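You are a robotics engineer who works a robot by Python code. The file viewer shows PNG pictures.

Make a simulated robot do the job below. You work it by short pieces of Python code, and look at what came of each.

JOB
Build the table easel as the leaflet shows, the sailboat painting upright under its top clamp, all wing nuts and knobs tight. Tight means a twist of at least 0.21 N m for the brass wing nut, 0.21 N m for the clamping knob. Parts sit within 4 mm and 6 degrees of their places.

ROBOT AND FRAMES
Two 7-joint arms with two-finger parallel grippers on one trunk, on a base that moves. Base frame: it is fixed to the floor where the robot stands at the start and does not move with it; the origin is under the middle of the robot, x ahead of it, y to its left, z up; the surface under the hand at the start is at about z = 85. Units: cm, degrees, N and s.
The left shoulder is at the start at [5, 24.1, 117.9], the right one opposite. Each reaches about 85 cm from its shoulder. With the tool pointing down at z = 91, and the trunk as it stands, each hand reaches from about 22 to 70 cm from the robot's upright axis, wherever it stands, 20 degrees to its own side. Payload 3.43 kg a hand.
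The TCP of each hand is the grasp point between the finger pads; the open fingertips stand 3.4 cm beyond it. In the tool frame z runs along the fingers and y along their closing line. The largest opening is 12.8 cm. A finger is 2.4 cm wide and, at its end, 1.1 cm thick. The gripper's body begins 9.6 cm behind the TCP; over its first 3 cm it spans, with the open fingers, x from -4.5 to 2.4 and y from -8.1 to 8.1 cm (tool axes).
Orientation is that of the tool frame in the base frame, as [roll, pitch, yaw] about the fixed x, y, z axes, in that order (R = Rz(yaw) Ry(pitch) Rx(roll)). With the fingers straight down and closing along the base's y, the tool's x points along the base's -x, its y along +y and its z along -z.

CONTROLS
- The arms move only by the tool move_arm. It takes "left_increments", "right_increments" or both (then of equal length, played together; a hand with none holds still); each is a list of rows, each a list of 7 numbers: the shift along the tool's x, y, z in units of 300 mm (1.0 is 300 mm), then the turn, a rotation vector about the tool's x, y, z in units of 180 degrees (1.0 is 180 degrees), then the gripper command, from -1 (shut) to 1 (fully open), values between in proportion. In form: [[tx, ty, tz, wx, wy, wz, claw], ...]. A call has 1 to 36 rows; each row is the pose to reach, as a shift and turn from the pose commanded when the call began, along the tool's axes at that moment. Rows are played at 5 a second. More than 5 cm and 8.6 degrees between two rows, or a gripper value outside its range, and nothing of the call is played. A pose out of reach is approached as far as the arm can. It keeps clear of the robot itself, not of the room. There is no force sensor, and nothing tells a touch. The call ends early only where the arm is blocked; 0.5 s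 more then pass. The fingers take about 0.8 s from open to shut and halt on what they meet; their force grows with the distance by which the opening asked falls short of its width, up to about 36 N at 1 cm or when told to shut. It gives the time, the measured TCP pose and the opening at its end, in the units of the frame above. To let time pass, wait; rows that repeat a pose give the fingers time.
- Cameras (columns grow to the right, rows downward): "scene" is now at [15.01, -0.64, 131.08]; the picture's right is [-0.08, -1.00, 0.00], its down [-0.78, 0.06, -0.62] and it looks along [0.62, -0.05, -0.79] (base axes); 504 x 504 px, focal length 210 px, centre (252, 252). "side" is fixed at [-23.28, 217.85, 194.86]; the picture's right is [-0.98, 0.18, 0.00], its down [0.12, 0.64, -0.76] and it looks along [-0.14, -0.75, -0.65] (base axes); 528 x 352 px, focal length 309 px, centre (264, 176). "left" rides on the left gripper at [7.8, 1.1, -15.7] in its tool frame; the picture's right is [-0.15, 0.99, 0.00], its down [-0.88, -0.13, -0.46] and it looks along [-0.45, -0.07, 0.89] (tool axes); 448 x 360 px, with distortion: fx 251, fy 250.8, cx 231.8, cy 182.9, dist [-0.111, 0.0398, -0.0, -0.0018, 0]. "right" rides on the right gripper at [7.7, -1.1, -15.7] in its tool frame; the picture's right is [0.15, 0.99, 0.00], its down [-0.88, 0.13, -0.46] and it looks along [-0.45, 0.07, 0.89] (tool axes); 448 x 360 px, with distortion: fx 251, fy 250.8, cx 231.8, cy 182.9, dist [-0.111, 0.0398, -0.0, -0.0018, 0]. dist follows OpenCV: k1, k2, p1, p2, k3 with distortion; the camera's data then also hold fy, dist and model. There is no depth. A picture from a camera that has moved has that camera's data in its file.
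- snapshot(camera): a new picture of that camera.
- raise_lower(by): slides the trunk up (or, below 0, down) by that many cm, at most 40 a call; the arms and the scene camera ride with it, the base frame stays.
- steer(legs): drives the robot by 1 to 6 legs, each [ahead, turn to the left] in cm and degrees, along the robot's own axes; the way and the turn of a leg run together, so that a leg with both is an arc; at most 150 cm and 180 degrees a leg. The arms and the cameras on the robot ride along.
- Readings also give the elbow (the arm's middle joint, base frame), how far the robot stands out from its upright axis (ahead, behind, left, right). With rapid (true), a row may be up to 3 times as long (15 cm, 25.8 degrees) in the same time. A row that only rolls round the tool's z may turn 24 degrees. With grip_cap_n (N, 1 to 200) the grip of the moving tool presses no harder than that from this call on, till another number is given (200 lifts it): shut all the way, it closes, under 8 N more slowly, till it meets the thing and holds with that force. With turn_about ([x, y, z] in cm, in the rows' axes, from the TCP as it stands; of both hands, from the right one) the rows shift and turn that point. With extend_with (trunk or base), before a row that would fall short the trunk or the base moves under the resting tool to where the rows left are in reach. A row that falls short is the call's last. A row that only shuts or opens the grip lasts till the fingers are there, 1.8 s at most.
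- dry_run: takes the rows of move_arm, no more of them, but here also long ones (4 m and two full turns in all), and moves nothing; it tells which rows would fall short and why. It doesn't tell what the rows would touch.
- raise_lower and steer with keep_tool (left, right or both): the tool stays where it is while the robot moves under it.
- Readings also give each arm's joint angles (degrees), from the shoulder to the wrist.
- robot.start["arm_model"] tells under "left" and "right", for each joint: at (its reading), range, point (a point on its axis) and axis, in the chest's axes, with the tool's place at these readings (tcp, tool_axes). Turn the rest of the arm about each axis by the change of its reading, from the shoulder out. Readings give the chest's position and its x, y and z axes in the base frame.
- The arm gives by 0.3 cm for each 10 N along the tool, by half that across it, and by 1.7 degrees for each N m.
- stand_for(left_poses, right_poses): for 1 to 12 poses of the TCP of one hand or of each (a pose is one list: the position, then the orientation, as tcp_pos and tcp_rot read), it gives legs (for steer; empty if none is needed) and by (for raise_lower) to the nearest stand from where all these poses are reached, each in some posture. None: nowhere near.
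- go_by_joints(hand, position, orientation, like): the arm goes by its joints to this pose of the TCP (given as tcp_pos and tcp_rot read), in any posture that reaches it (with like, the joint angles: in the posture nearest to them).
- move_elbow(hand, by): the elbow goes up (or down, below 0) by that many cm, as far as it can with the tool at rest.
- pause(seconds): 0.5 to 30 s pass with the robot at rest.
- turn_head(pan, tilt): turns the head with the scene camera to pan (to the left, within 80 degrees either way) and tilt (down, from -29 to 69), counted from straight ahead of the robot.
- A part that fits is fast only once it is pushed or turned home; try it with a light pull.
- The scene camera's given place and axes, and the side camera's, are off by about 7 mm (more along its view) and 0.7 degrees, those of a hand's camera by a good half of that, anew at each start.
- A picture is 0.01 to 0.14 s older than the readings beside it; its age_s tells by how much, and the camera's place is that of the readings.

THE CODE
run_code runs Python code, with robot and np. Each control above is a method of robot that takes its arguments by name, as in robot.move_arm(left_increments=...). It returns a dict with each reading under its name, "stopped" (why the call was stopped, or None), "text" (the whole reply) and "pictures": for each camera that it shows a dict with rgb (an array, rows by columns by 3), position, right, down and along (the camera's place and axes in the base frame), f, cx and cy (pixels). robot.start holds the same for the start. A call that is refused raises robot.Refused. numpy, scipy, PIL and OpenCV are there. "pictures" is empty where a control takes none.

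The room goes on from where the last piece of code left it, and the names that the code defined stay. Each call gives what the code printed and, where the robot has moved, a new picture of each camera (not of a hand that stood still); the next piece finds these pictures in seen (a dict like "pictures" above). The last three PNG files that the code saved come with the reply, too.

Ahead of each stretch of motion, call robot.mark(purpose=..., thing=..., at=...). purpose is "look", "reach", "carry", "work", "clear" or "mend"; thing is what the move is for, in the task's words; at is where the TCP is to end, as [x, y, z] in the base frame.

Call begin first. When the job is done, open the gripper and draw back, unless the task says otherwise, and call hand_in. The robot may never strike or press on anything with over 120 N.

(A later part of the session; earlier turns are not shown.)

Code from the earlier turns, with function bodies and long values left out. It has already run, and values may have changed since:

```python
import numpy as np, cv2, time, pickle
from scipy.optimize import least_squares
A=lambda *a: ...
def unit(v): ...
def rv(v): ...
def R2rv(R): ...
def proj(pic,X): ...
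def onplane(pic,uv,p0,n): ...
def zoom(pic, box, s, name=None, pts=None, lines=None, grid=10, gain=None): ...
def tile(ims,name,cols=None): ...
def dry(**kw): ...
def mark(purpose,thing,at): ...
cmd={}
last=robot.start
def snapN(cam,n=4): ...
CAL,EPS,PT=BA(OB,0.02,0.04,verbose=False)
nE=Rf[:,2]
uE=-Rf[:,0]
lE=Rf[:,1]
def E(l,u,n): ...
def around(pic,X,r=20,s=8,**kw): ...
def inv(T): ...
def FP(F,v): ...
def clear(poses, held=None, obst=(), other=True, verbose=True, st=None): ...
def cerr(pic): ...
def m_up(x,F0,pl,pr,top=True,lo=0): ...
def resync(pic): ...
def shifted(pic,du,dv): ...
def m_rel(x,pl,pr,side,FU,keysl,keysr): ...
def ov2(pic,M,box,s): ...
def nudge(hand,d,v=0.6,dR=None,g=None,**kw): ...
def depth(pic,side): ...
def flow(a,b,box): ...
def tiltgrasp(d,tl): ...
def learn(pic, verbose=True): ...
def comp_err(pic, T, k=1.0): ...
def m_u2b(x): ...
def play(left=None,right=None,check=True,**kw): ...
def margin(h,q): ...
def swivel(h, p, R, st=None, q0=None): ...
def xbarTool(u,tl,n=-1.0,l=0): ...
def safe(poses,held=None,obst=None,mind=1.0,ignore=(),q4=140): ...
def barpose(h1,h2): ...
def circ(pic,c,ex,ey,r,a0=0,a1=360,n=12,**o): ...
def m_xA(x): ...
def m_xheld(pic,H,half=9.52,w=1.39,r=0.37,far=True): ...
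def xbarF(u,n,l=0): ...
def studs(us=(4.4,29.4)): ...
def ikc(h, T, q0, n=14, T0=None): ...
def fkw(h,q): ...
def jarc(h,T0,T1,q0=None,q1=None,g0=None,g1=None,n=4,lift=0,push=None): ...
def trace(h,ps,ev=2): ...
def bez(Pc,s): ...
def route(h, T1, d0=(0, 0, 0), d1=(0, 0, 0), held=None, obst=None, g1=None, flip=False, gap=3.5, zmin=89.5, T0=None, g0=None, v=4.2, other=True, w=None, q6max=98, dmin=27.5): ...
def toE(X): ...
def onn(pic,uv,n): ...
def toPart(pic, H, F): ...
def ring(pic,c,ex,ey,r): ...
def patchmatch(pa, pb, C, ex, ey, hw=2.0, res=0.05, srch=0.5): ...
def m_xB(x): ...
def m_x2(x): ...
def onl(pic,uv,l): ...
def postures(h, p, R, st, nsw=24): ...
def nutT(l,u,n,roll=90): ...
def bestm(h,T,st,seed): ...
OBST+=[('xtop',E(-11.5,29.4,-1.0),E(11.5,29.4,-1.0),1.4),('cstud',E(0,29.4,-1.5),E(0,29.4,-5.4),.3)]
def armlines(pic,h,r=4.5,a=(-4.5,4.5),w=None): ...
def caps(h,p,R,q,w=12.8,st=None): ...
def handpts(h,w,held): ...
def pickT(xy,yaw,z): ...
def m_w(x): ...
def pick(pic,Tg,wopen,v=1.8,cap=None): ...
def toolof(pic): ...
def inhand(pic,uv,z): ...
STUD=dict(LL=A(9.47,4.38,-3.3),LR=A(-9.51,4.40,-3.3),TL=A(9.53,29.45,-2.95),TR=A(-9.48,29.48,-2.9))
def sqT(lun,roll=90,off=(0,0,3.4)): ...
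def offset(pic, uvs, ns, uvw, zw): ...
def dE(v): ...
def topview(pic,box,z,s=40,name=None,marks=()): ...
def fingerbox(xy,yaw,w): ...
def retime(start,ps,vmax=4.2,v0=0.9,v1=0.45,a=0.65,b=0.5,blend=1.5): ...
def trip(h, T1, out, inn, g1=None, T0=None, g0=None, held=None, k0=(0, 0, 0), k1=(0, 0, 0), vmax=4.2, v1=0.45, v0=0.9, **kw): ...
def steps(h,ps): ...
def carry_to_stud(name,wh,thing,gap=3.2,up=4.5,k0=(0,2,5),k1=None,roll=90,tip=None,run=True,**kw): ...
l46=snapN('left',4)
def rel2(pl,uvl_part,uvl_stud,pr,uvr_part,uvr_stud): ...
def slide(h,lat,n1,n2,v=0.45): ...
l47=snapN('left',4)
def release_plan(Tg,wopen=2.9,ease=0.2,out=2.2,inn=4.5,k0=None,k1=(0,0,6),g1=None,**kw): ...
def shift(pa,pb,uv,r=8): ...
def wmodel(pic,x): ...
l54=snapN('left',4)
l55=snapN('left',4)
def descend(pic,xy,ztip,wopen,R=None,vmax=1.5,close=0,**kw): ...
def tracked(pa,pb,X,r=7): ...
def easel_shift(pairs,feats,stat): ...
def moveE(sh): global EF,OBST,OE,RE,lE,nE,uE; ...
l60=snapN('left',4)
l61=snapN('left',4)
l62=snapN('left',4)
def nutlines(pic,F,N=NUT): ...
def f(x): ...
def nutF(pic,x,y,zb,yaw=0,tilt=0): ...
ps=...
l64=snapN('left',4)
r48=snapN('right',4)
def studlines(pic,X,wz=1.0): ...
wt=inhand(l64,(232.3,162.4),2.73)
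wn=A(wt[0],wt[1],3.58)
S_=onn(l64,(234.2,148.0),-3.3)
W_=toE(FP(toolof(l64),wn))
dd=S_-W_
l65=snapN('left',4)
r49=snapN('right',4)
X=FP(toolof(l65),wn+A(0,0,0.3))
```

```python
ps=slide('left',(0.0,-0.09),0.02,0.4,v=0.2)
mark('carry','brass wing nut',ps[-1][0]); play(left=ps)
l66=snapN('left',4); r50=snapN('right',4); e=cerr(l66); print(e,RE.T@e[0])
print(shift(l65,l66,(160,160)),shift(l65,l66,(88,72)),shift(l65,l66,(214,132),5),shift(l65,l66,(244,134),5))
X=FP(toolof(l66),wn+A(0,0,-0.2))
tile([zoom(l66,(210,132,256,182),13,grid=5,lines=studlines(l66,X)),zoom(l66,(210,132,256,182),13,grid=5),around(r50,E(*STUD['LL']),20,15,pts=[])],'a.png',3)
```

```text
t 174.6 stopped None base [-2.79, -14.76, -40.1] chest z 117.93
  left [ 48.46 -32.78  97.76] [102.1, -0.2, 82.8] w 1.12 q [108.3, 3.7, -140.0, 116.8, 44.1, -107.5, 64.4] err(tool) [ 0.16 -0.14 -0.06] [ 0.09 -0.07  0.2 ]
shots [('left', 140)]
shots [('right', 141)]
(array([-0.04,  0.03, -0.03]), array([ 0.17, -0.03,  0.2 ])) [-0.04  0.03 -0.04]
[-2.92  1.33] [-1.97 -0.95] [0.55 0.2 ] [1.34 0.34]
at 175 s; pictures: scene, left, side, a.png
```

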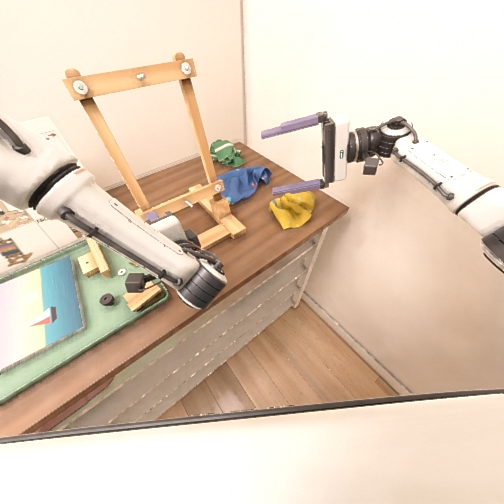

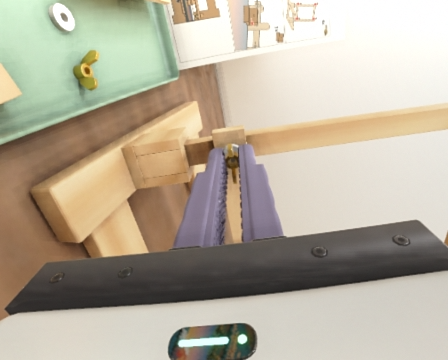

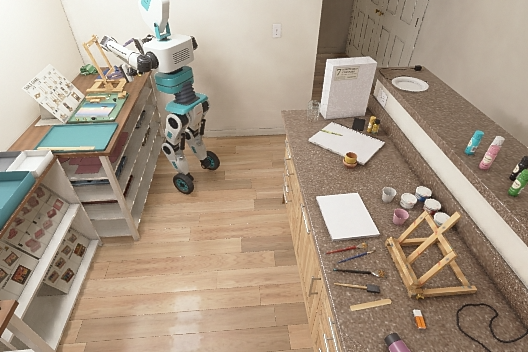

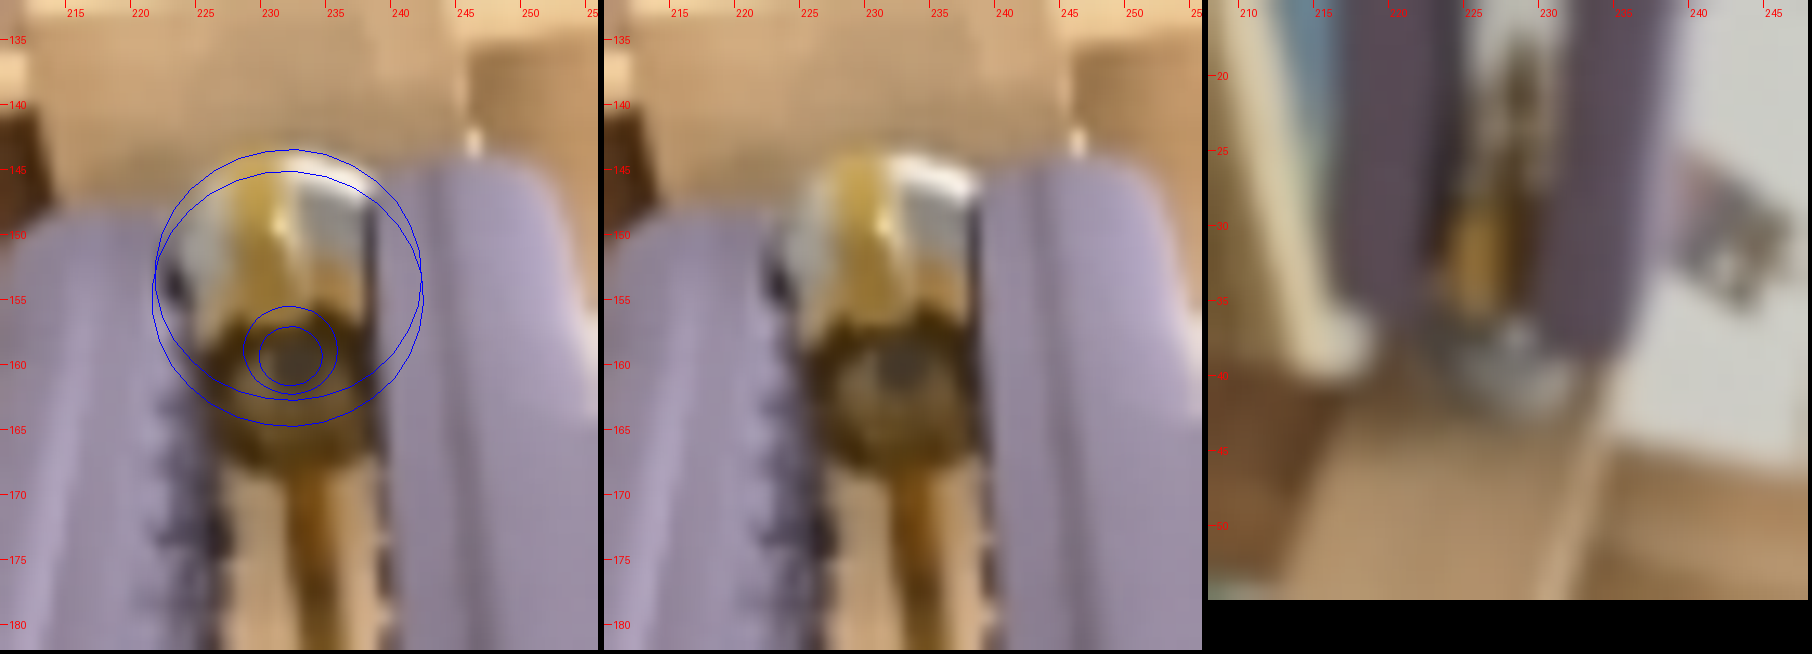

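```python
srcB='''
LFP=np.array([PT['lf%d'%i] for i in range(35)]); LFc=LFP.mean(0); LFn=np.linalg.svd(LFP-LFc)[2][2]
BOXES=[((8.5,0,-0.7),(10.5,32.2,0.7)),((-10.5,0,-0.7),(-8.5,32.2,0.7)),((-11.55,3,-1.9),(11.55,5.8,-0.8)),((-11.55,28,-1.5),(11.55,30.8,-0.5)),((7.7,-5,-1.7),(11.3,0,1.7)),((-11.3,-5,-1.7),(-7.7,0,1.7))]
def depthcast(pic,uv):
    o=pic['position']; out=[]
    for u_ in uv:
        d=unit(onplane(pic,u_,o+pic['along']*10,pic['along'])-o); t=95.; kind=0
        if d[2]<-0.05:
            tt=(86.6-o[2])/d[2]; X=o+tt*d
            if X[0]<33-0.093*X[1]*-1: tt=-o[2]/d[2]; t=min(tt,200)
            elif tt<t: t=tt
        tt=((LFc-o)@LFn)/(d@LFn); X=o+tt*d
        if 0<tt<t and -31<X[1]<14 and 85<X[2]<113: t=tt
        oe=toE(o); de=toE(o+d)-oe
        for a,b in BOXES:
            t1=(A(a)-oe)/de; t2=(A(b)-oe)/de; tn=np.minimum(t1,t2).max(); tf=np.maximum(t1,t2).min()
            if 0<tn<tf+0.4 and tn<t: t=tn; kind=1
        out.append((*(o+t*d),kind))
    return np.array(out)
def handmask(w):
    m=np.full((360,448),255,np.uint8); k=12.3*w/2
    cv2.fillPoly(m,[np.int32([(0,300),(35,255),(165-1.7*k,245),(205-k,140),(258+k,136),(290+1.7*k,228),(425,212),(448,240),(448,360),(0,360)])],0)
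    return m
def egomotion(pa,pb,w=2.0,verbose=True,show=None,only=None):
    # motion of the tool from picture pa to pb, in the tool's axes at pa: shift (cm), turn (deg)
    def prep(p):
        g=cv2.cvtColor(p['rgb'],cv2.COLOR_RGB2GRAY).astype(np.float32); g=np.log(g+25); g=g-cv2.GaussianBlur(g,(0,0),6); return np.clip(128+g*260,0,255).astype(np.uint8)
    a,b=prep(pa),prep(pb); m=cv2.erode(handmask(w),np.ones((13,13),np.uint8)); m[:8]=0; m[:,:8]=0; m[:,-8:]=0
    f0=cv2.goodFeaturesToTrack(a,150,0.02,7,mask=m,blockSize=5).reshape(-1,2); D=depthcast(pa,f0+0.5)
    g0=(proj(pb,D[:,:3])-0.5).astype(np.float32)
    f1,st,_=cv2.calcOpticalFlowPyrLK(a,b,f0,g0.copy(),winSize=(13,13),maxLevel=1,flags=cv2.OPTFLOW_USE_INITIAL_FLOW,criteria=(3,50,0.003))
    ok=(st.ravel()==1)&(np.linalg.norm(f1-g0,axis=1)<7)
    if only is not None: ok&=only(D)
    X=D[ok,:3]; uv=f1[ok]+0.5; T=toolof(pa); Tb=toolof(pb); x0=np.r_[T[1].T@(Tb[0]-T[0]),R2rv(T[1].T@Tb[1])]
    def f(x):
        Rd=T[1]@rv(x[3:])@T[1].T; Y=(X-T[0]-T[1]@x[:3])@Rd+T[0]
        return np.r_[((proj(pa,Y)-uv)/0.15).ravel(),(x[:3]-x0[:3])/0.15,(x[3:]-x0[3:])/0.3]
    s=least_squares(f,x0,loss='cauchy'); sd=np.sqrt(np.diag(np.linalg.pinv(s.jac.T@s.jac)))
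    if verbose: print('ego',s.x.round(2),'sd',sd.round(2),'n',ok.sum(),'med %.2f'%(np.median(np.abs(s.fun))*0.15),'readings',x0.round(2))
    if show: zoom(pb,(0,0,448,360),2,show,pts=uv,grid=50)
    return s.x
'''
exec(srcB)
egomotion(l65,l66,show='a.png'); egomotion(l64,l65); egomotion(l60,l61); egomotion(l61,l62); egomotion(l54,l55); egomotion(l46,l47)
```

```text
ego [-0.07 -0.1   0.43  0.08 -0.07 -0.  ] sd [0.01 0.01 0.01 0.02 0.02 0.03] n 74 med 0.09 readings [-0.17 -0.03  0.41  0.09 -0.14  0.02]
ego [ 0.11  0.16  2.32 -0.13 -0.06 -0.01] sd [0.01 0.01 0.01 0.03 0.03 0.04] n 80 med 0.20 readings [0.13 0.03 2.37 0.01 0.1  0.06]
ego [ 0.11 -0.14  0.77 -0.03  0.07  0.08] sd [0.01 0.02 0.06 0.06 0.04 0.04] n 42 med 0.12 readings [ 0.22 -0.1   0.69 -0.03 -0.12  0.03]
ego [ 0.05 -0.01  0.59 -0.04  0.08 -0.02] sd [0.01 0.01 0.04 0.04 0.03 0.03] n 38 med 0.09 readings [ 0.07 -0.03  0.83  0.08  0.09 -0.07]
ego [-0.08  0.08  0.06  0.15 -0.08 -0.06] sd [0.02 0.03 0.02 0.04 0.06 0.03] n 30 med 0.12 readings [-0.1   0.3   0.22 -0.11  0.15 -0.09]
ego [0.22 0.08 1.69 0.04 0.07 0.23] sd [0.01 0.01 0.01 0.06 0.05 0.06] n 42 med 0.57 readings [0.23 0.21 1.71 0.06 0.14 0.09]
at 175 s; pictures: a.png
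```

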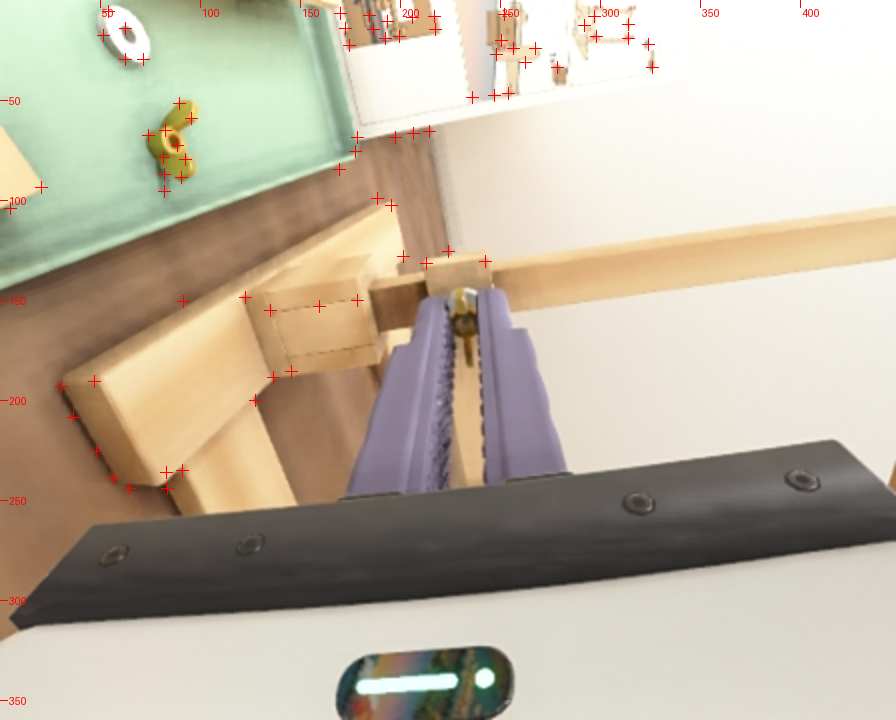

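```python
p,R=cmd['left']; ps=[(p+s*nE+0.02*uE+0.03*lE,R,0) for s in (0.15,0.3)]
mark('work','brass wing nut',ps[-1][0]); play(left=ps)
l67=snapN('left',4); r51=snapN('right',4); egomotion(l66,l67)
X=FP(toolof(l67),wn+A(0,0,-0.4))
tile([zoom(l67,(210,132,256,182),13,grid=5,lines=studlines(l67,X)),zoom(l67,(210,132,256,182),13,grid=5),around(r51,E(*STUD['LL']),20,15,pts=[])],'a.png',3)
```

```text
t 175.1 stopped None base [-2.8, -14.76, -40.1] chest z 117.93
  left [ 48.67 -32.97  97.72] [102.2, -0.1, 82.9] w 1.12 q [108.4, 3.9, -140.1, 116.8, 43.9, -107.1, 64.2] err(tool) [-0.04 -0.16 -0.13] [0.19 0.01 0.08]
shots [('left', 142)]
shots [('right', 143)]
ego [ 0.02  0.01  0.16  0.12 -0.04 -0.  ] sd [0.01 0.01 0.01 0.02 0.02 0.03] n 73 med 0.06 readings [-0.01  0.06  0.18  0.19 -0.    0.03]
at 175 s; pictures: scene, side, a.png
```

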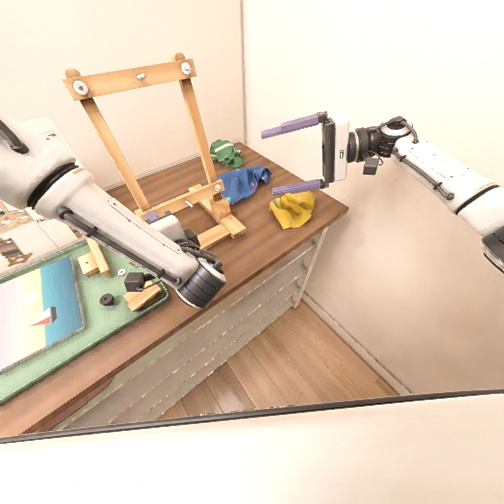

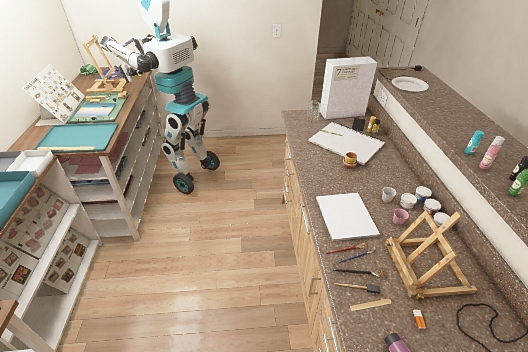

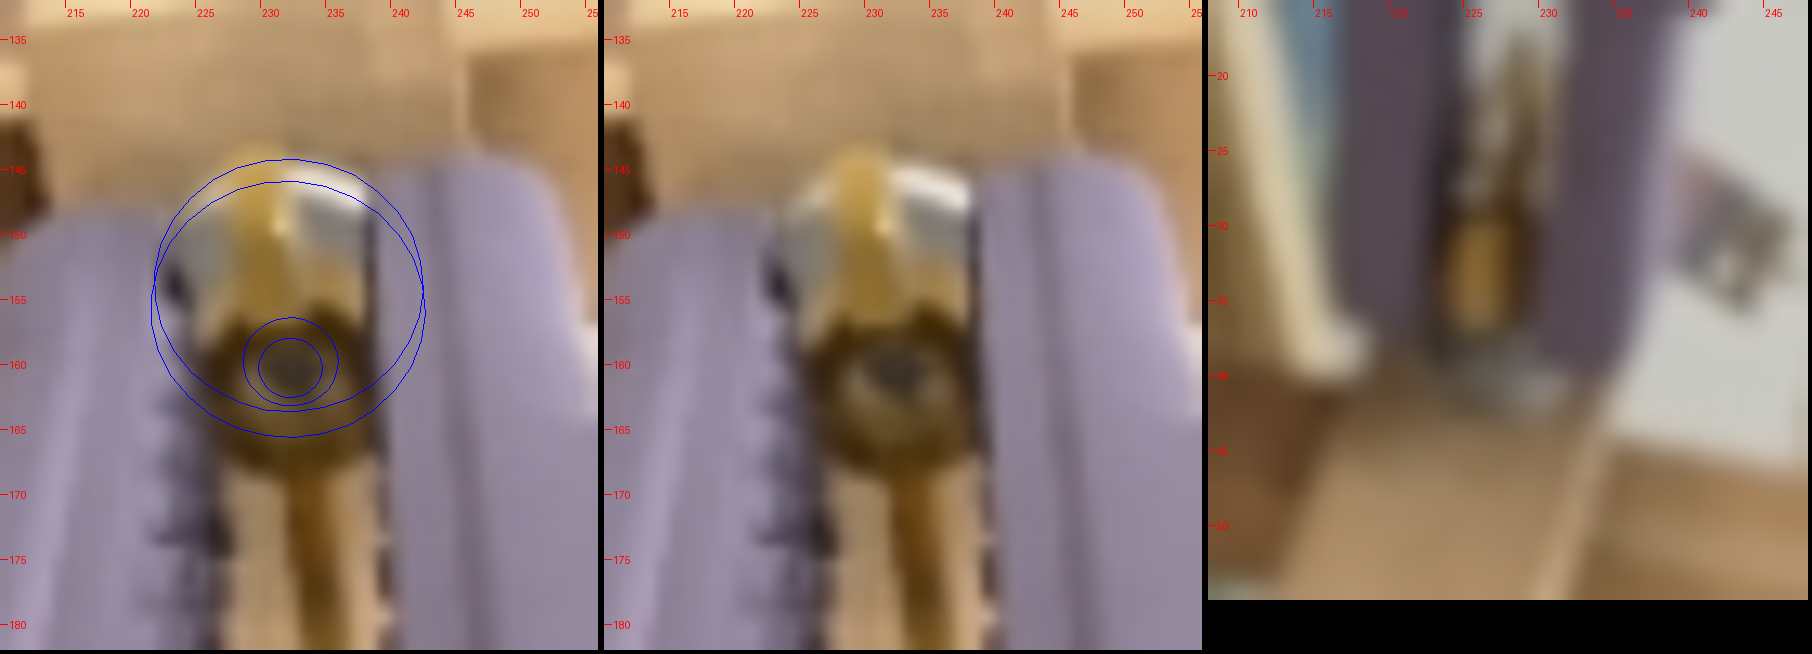

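```python
def spinposes(T,ang,adv,about,g,step=22.,soft=True):
    n=1
    while True:
        w=np.minimum(1,np.minimum(np.arange(1,n+1),np.arange(n,0,-1))/(2 if soft else 1))
        if w.sum()*step>=abs(ang): break
        n+=1
    s=np.cumsum(w)/w.sum(); c=FP(T,about); out=[]
    for k in s:
        Rk=T[1]@rv([0,0,ang*k]); out.append((c+T[1][:,2]*adv*k-Rk@A(about),Rk,g))
    return out
ab=A(wn[0],wn[1],0)
ps=spinposes(cmd['left'],228,0.08,ab,0); print(len(ps),dry(left=ps)); w=clear({'left':ps},None,OBST)
ps=spinposes(cmd['left'],-104,0.0,ab,4.2); print(len(ps),dry(left=ps)); w=clear({'left':ps},None,OBST)
```

```text
12 every row is in reach
rows 12 ik {'left': 0} closest [((-0.4, 0), ('left', 'finger', 'stud')), ((0.1, 4), ('left', 'finger', 'xlow')), ((1.3, 10), ('left', 'finger', 'uprL')), ((2.6, 8), ('left', 'finger', 'sock')), ((6.7, 4), ('left', 'finger', 'cstud')), ((6.9, 7), ('left', 'body', 'table'))]
   left q end [ 112.   -1. -145.  117.   49. -102. -159.] min [ 110.   -2. -145.  116.   46. -105. -159.] max [ 113.    2. -142.  117.   49. -102.   56.]
6 every row is in reach
rows 6 ik {'left': 0.02} closest [((0.1, 4), ('left', 'finger', 'xlow')), ((1.1, 3), ('left', 'finger', 'stud')), ((1.4, 0), ('left', 'finger', 'uprL')), ((1.6, 0), ('left', 'finger', 'sock')), ((5.3, 4), ('left', 'finger', 'cstud')), ((5.8, 4), ('left', 'cam', 'table'))]
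   left q end [ 102.   11. -134.  117.   36. -113.  161.] min [ 102.    6. -139.  116.   36. -113.   73.] max [ 107.   11. -134.  117.   42. -109.  161.]
at 175 s; pictures: scene, side
```

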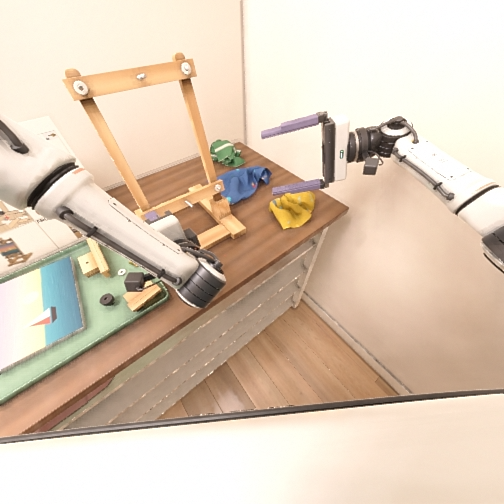

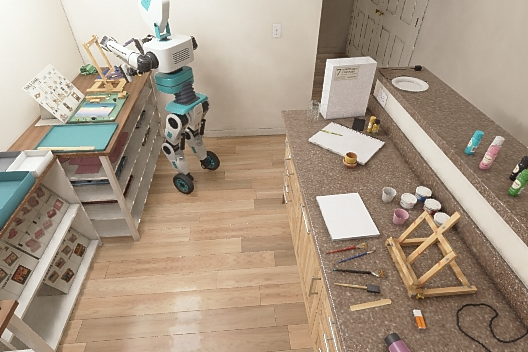

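```python
ps=spinposes(cmd['left'],180,0.06,ab,0)
mark('work','brass wing nut',ps[-1][0])
try:
    play(left=ps,grip_cap_n=14)
except robot.Refused as e:
    print('refused',e)
l68=snapN('left',4); r52=snapN('right',4); e=cerr(l68); print(e,RE.T@e[0],toE(FP(toolof(l68),wn)),toE(FP(toolof(l67),wn)))
tile([zoom(l68,(210,132,256,192),11,grid=5),around(r51,E(*STUD['LL']),20,15,pts=[]),around(r52,E(*STUD['LL']),20,15,pts=[])],'a.png',3)
```

```text
t 177.6 stopped None base [-2.79, -14.76, -40.1] chest z 117.79
  left [ 48.69 -32.66  97.67] [-101.8, 0.3, -97.1] w 1.12 q [113.8, -3.9, -146.8, 116.7, 51.1, -100.2, -108.7] err(tool) [-0.11  0.08 -0.2 ] [ 0.21 -0.05  0.28]
shots [('left', 144)]
shots [('right', 145)]
(array([-0.08,  0.14, -0.03]), array([ 0.23, -0.03,  0.26])) [-0.09  0.13 -0.05] [ 9.67  4.42 -2.87] [ 9.53  4.42 -3.  ]
at 178 s; pictures: scene, left, side, a.png
```

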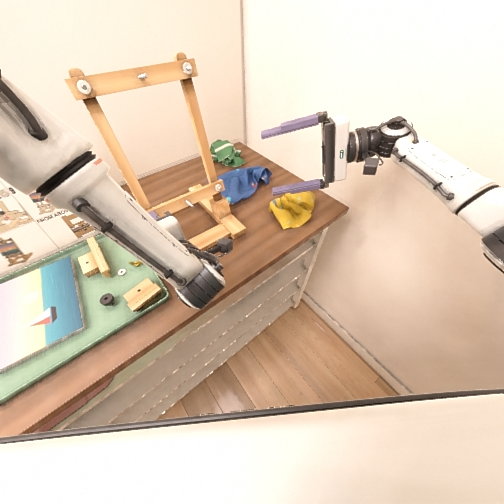

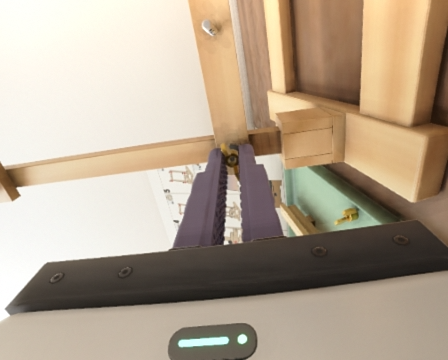

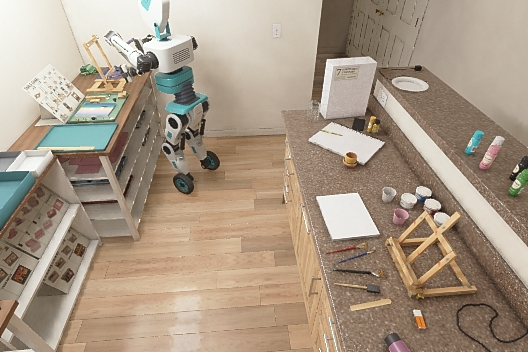

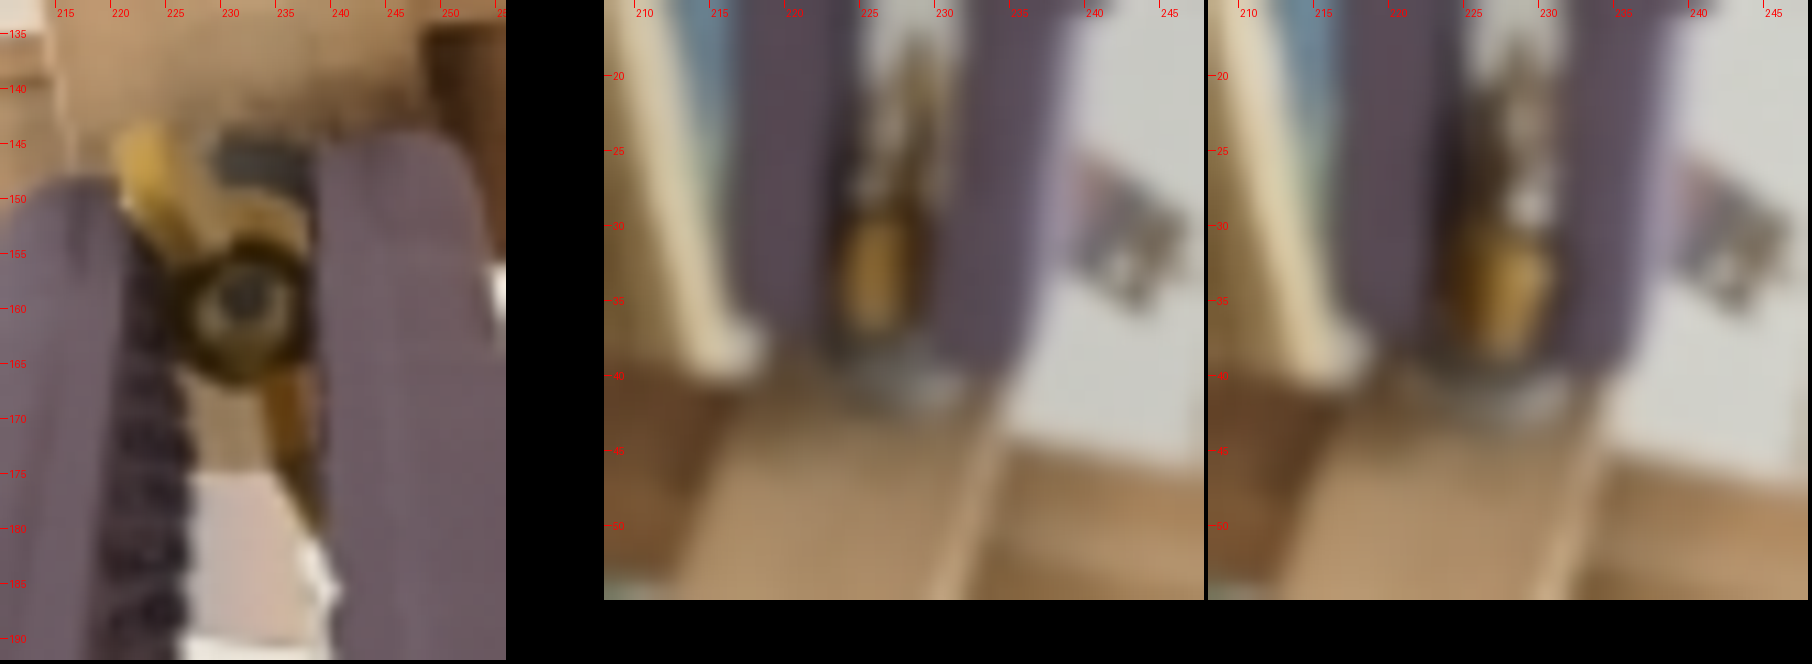

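```python
print(last["left joints allow a turn about the tool's z of"])
ps1=spinposes(cmd['left'],58,0.02,ab,0); print(dry(left=ps1))
for B in (340,345,350,356):
    ps2=spinposes(ps1[-1][:2],-B,0.0,ab,4.2); print(B,len(ps2),dry(left=ps1+ps2)[:300])
print(last['text'])
```

```text
[60.0, -290.0]
every row is in reach
340 17 every row is in reach
345 17 every row is in reach
350 17 every row is in reach
356 18 every row is in reach
clock: 177.6
left_tcp_pos: [48.69, -32.66, 97.67]
left_tcp_rot: [-101.8, 0.3, -97.1]
left_gripper_width: 1.12
left_joint angles: [113.8, -3.9, -146.8, 116.7, 51.1, -100.2, -108.7]
left_elbow: [36.82, -20.42, 128.7]
right_tcp_pos: [37.4, -62.45, 104.95]
right_tcp_rot: [104.1, -6.7, 132.2]
right_gripper_width: 12.78
right_joint angles: [67.5, 35.0, -57.9, 57.9, -42.6, 69.4, -161.8]
right_elbow: [-5.76, -64.95, 108.82]
left joints allow a turn about the tool's z of: [60.0, -290.0]
trunk travel left (down, up): [-35.1, 5.1]
robot x, y, heading: [-2.79, -14.76, -40.1]
stands out: [65.0, 28.0, 29.6, 47.5]
chest position: [-2.72, -14.59, 117.79]
chest axes: [[0.7676, -0.6409, 0.0008], [0.6409, 0.7676, 0.0002], [-0.0007, 0.0004, 1.0]]
head pan, tilt: [-4.6, 51.8]
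at 178 s; pictures: scene, side
```

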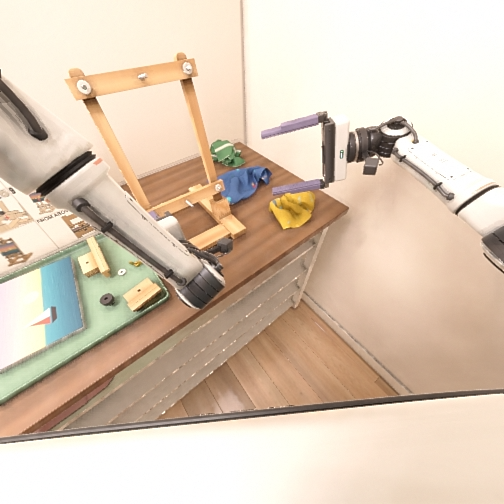

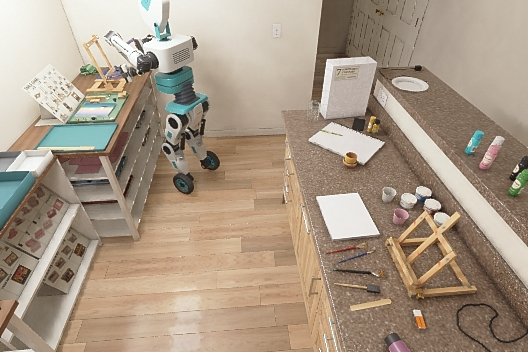

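```python
def rollto(T,ang,p1,g,step=23.):
    ps=spinposes(T,ang,0,A(0,0,0),g,step); tot=abs(ang); out=[]; acc=0; Rp=T[1]
    for p_,R_,g_ in ps:
        acc+=np.linalg.norm(R2rv(Rp.T@R_)); Rp=R_; out.append((T[0]+(A(p1)-T[0])*acc/tot,R_,g_))
    return out
axis_pt=FP(cmd['left'],ab)-0.06*lE
ps1=spinposes(cmd['left'],57,0.02,A(0.16,-0.06,0),0); T1=ps1[-1][:2]
ps2=rollto(T1,-345,axis_pt-0.1*nE+0.06*lE*0,4.2)
mark('work','brass wing nut',ps2[-1][0])
play(left=ps1+[(T1[0],T1[1],4.2)]+ps2)
l69=snapN('left',4); r53=snapN('right',4); e=cerr(l69); print(e,RE.T@e[0],toE(toolof(l69)[0]))
tile([zoom(l69,(205,130,262,192),11,grid=5),around(r53,E(*STUD['LL']),20,15,pts=[])],'a.png',3)
```

```text
t 182.5 stopped None base [-2.79, -14.76, -40.1] chest z 117.79
  left [ 48.6  -32.83  97.57] [-124.3, 68.4, -129.5] w 4.22 q [99.6, 12.6, -131.0, 116.8, 32.4, -115.3, 162.0] err(tool) [ 0.22  0.15 -0.14] [ 0.04 -0.03 -0.12]
shots [('left', 146)]
shots [('right', 147)]
(array([-0.13,  0.12, -0.16]), array([0.15, 0.03, 0.  ])) [-0.1   0.11 -0.19] [ 9.59  4.26 -6.57]
at 183 s; pictures: scene, left, side, a.png
```

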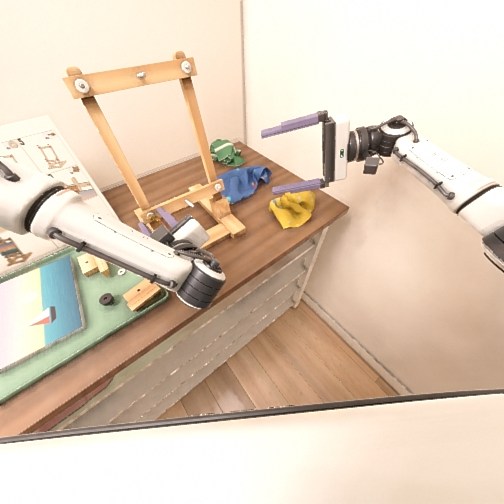

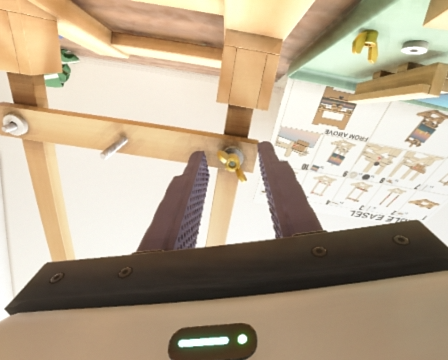

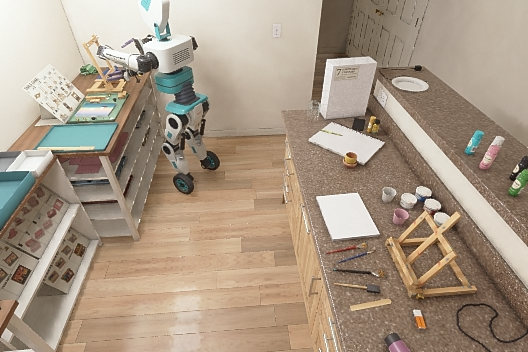

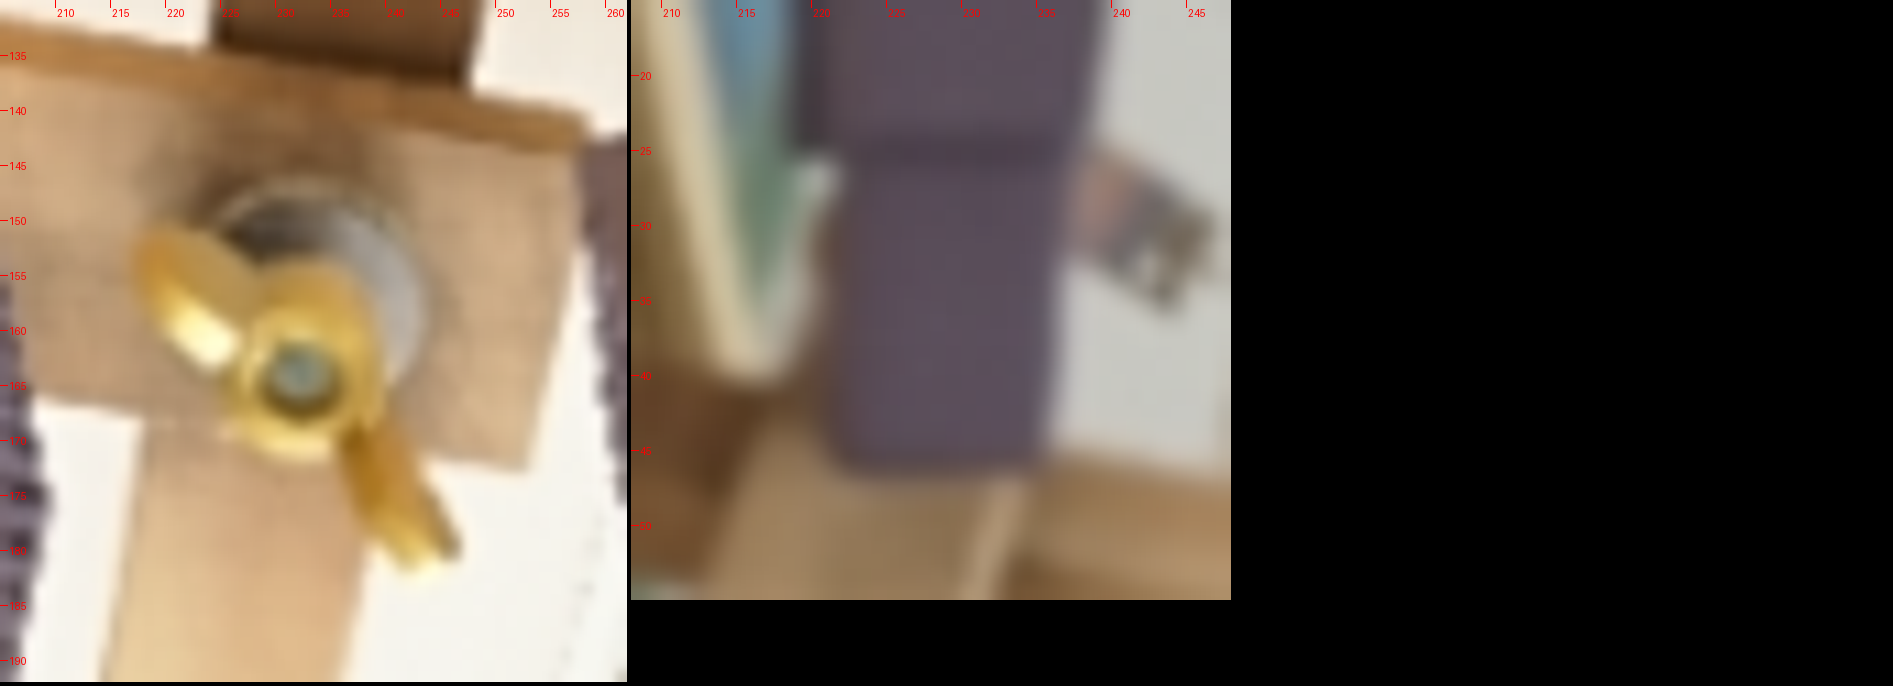

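```python
def stacklines(pic,x,y,ztip,eng,yaw):
    T=toolof(pic); X=FP(T,(x,y,ztip)); return studlines(pic,X)+nutlines(pic,nutF(pic,x,y,ztip+eng,yaw))
zt=(E(*STUD['LL'])-toolof(l69)[0])@toolof(l69)[1][:,2]; print(zt)
w=inhand(l69,(232.4,163.5),zt); print(w)
tile([zoom(l69,(212,140,252,186),14,grid=5,lines=stacklines(l69,w[0],w[1],zt,e_,-33)) for e_ in (0.35,0.55)]+[zoom(l69,(212,140,252,186),14,grid=5)],'a.png',3)
```

```text
3.2711185707814883
[-0.23 -0.11  3.27]
at 183 s; pictures: a.png
```

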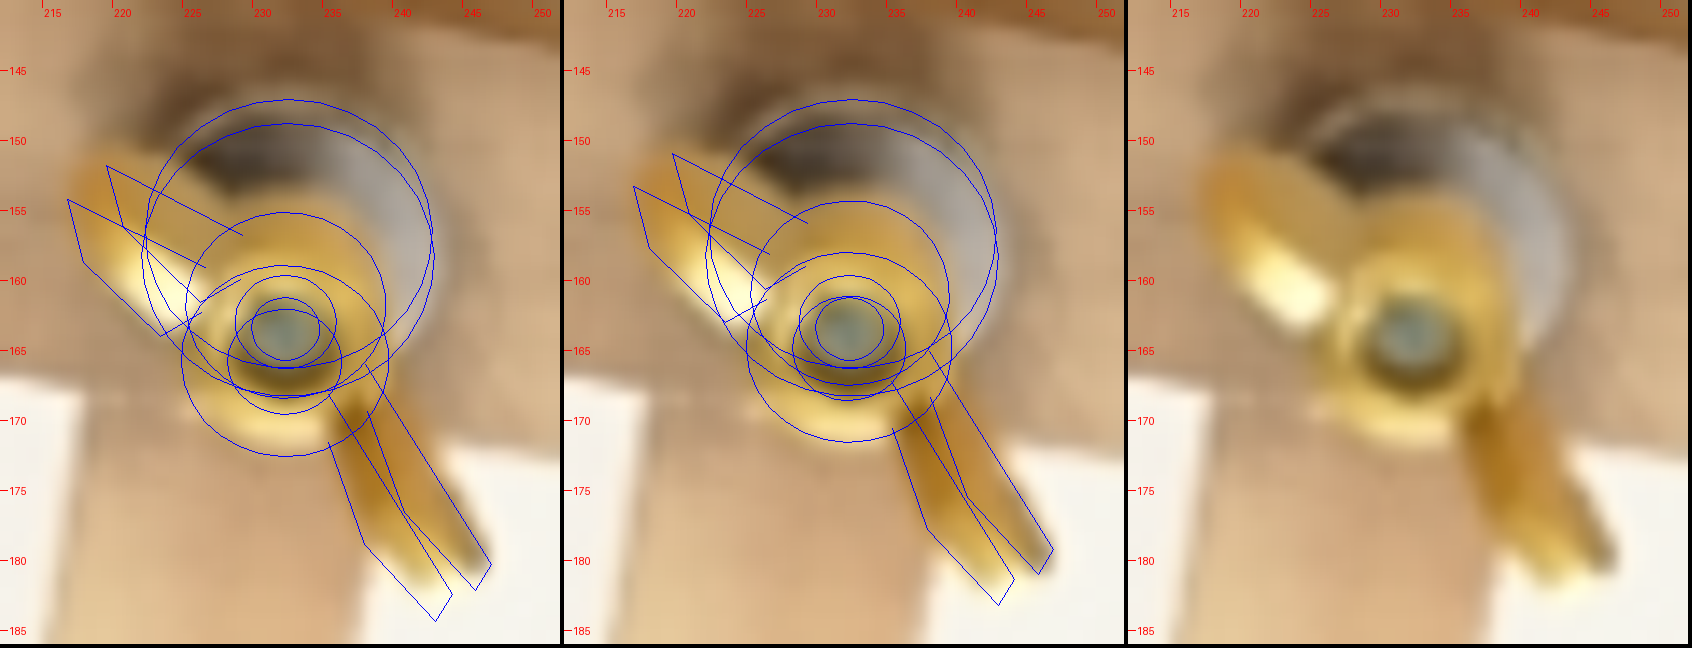

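```python
p,R=cmd['left']; pa=p+R@A(-0.21,-0.05,0.22); pb=p+0.40*nE+0.06*uE-0.06*lE
print(toE(p),toE(pa),toE(pb))
mark('work','brass wing nut',pb)
play(left=[(pa,R,4.2),(pa,R,0)],grip_cap_n=10)
l70=snapN('left',3)
ps=rollto((pa,R),345,pb,0); play(left=ps)
l71=snapN('left',4); r54=snapN('right',4); e=cerr(l71); print(e,RE.T@e[0],toE(toolof(l71)[0]))
tile([zoom(l70,(210,135,256,190),11,grid=5),zoom(l71,(210,135,256,190),11,grid=5),around(r54,E(*STUD['LL']),20,15,pts=[])],'a.png',3)
```

```text
[ 9.48  4.45 -6.47] [ 9.5   4.66 -6.25] [ 9.42  4.51 -6.07]
t 185.2 stopped None base [-2.79, -14.76, -40.1] chest z 117.79
  left [ 48.95 -32.9   97.85] [-124.6, 68.3, -129.9] w 1.14 q [100.0, 13.1, -130.9, 116.8, 32.3, -114.8, 161.5] err(tool) [ 0.11  0.06 -0.07] [ 0.11  0.15 -0.12]
shots [('left', 148)]
t 188.8 stopped None base [-2.8, -14.76, -40.1] chest z 118.01
  left [ 49.07 -32.85  97.59] [-111.2, 55.5, -114.8] w 1.14 q [113.7, -3.7, -147.1, 116.1, 50.6, -99.6, -166.1] err(tool) [ 0.08  0.25 -0.09] [ 0.09 -0.17  0.33]
shots [('left', 149)]
shots [('right', 150)]
(array([-0.13,  0.1 ,  0.04]), array([ 0.15, -0.03,  0.42])) [-0.14  0.09  0.01] [ 9.51  4.52 -6.21]
at 189 s; pictures: scene, left, side, a.png
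```

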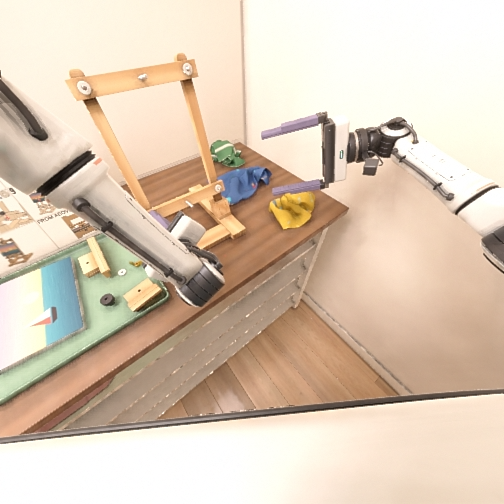

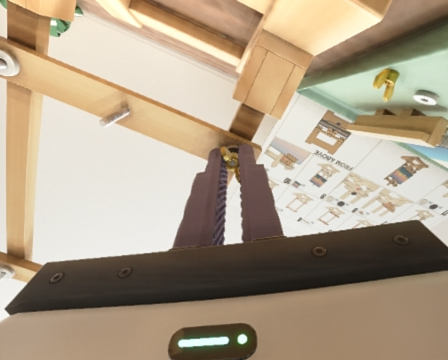

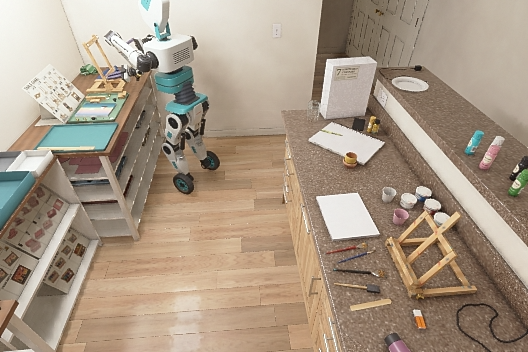

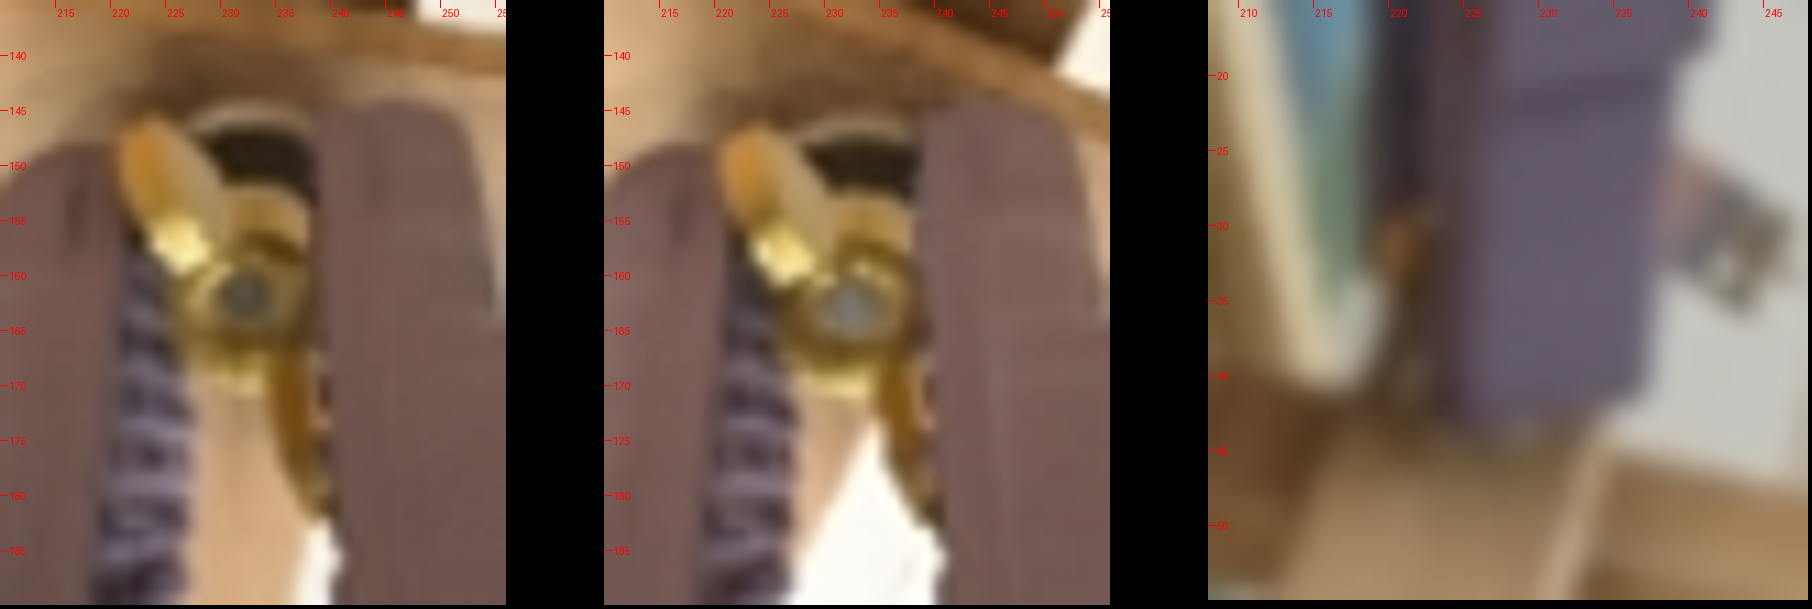

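```python
T1=cmd['left']; pa2=pa+0.12*nE
ps2=rollto(T1,-345,pa2,4.2)
mark('work','brass wing nut',pa2)
play(left=[(T1[0],T1[1],4.2)]+ps2)
l72=snapN('left',4); e=cerr(l72); print(e,RE.T@e[0],toE(toolof(l72)[0])); x=egomotion(l69,l72,4.2)
tile([zoom(p_,(212,140,252,186),14,grid=5) for p_ in (l69,l72)],'a.png',3)
for nm,uv,r_ in(('far wing',(243,179),4),('near wing',(221,156),5),('hub',(232,166),6),('washer',(236,149),4),('tip',(232.4,163.5),2),('bar corner',(252,172),4),('bar corner2',(258,141),4)): print(nm,shift(l69,l72,uv,r_))
```

```text
t 193.1 stopped None base [-2.79, -14.76, -40.1] chest z 117.95
  left [ 49.26 -32.87  97.86] [-124.5, 68.1, -129.5] w 4.23 q [98.9, 14.1, -130.0, 116.6, 30.8, -115.1, 160.4] err(tool) [0.02 0.11 0.1 ] [-0.16  0.14 -0.37]
shots [('left', 151)]
(array([0.03, 0.17, 0.04]), array([-0.08,  0.11, -0.2 ])) [0.   0.17 0.04] [ 9.67  4.7  -6.12]
ego [-0.36 -0.06  0.43 -0.14  0.12 -0.27] sd [0.01 0.01 0.01 0.02 0.02 0.01] n 150 med 0.11 readings [-0.45 -0.06  0.45 -0.22  0.08 -0.2 ]
far wing [ 0.58 -2.17]
near wing [-0.07 -2.47]
hub [-0.32 -2.65]
washer [ 0.63 -2.58]
tip [ 0.38 -2.49]
bar corner [ 0.34 -1.53]
bar corner2 [ 1.32 -0.81]
at 193 s; pictures: scene, left, side, a.png
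```

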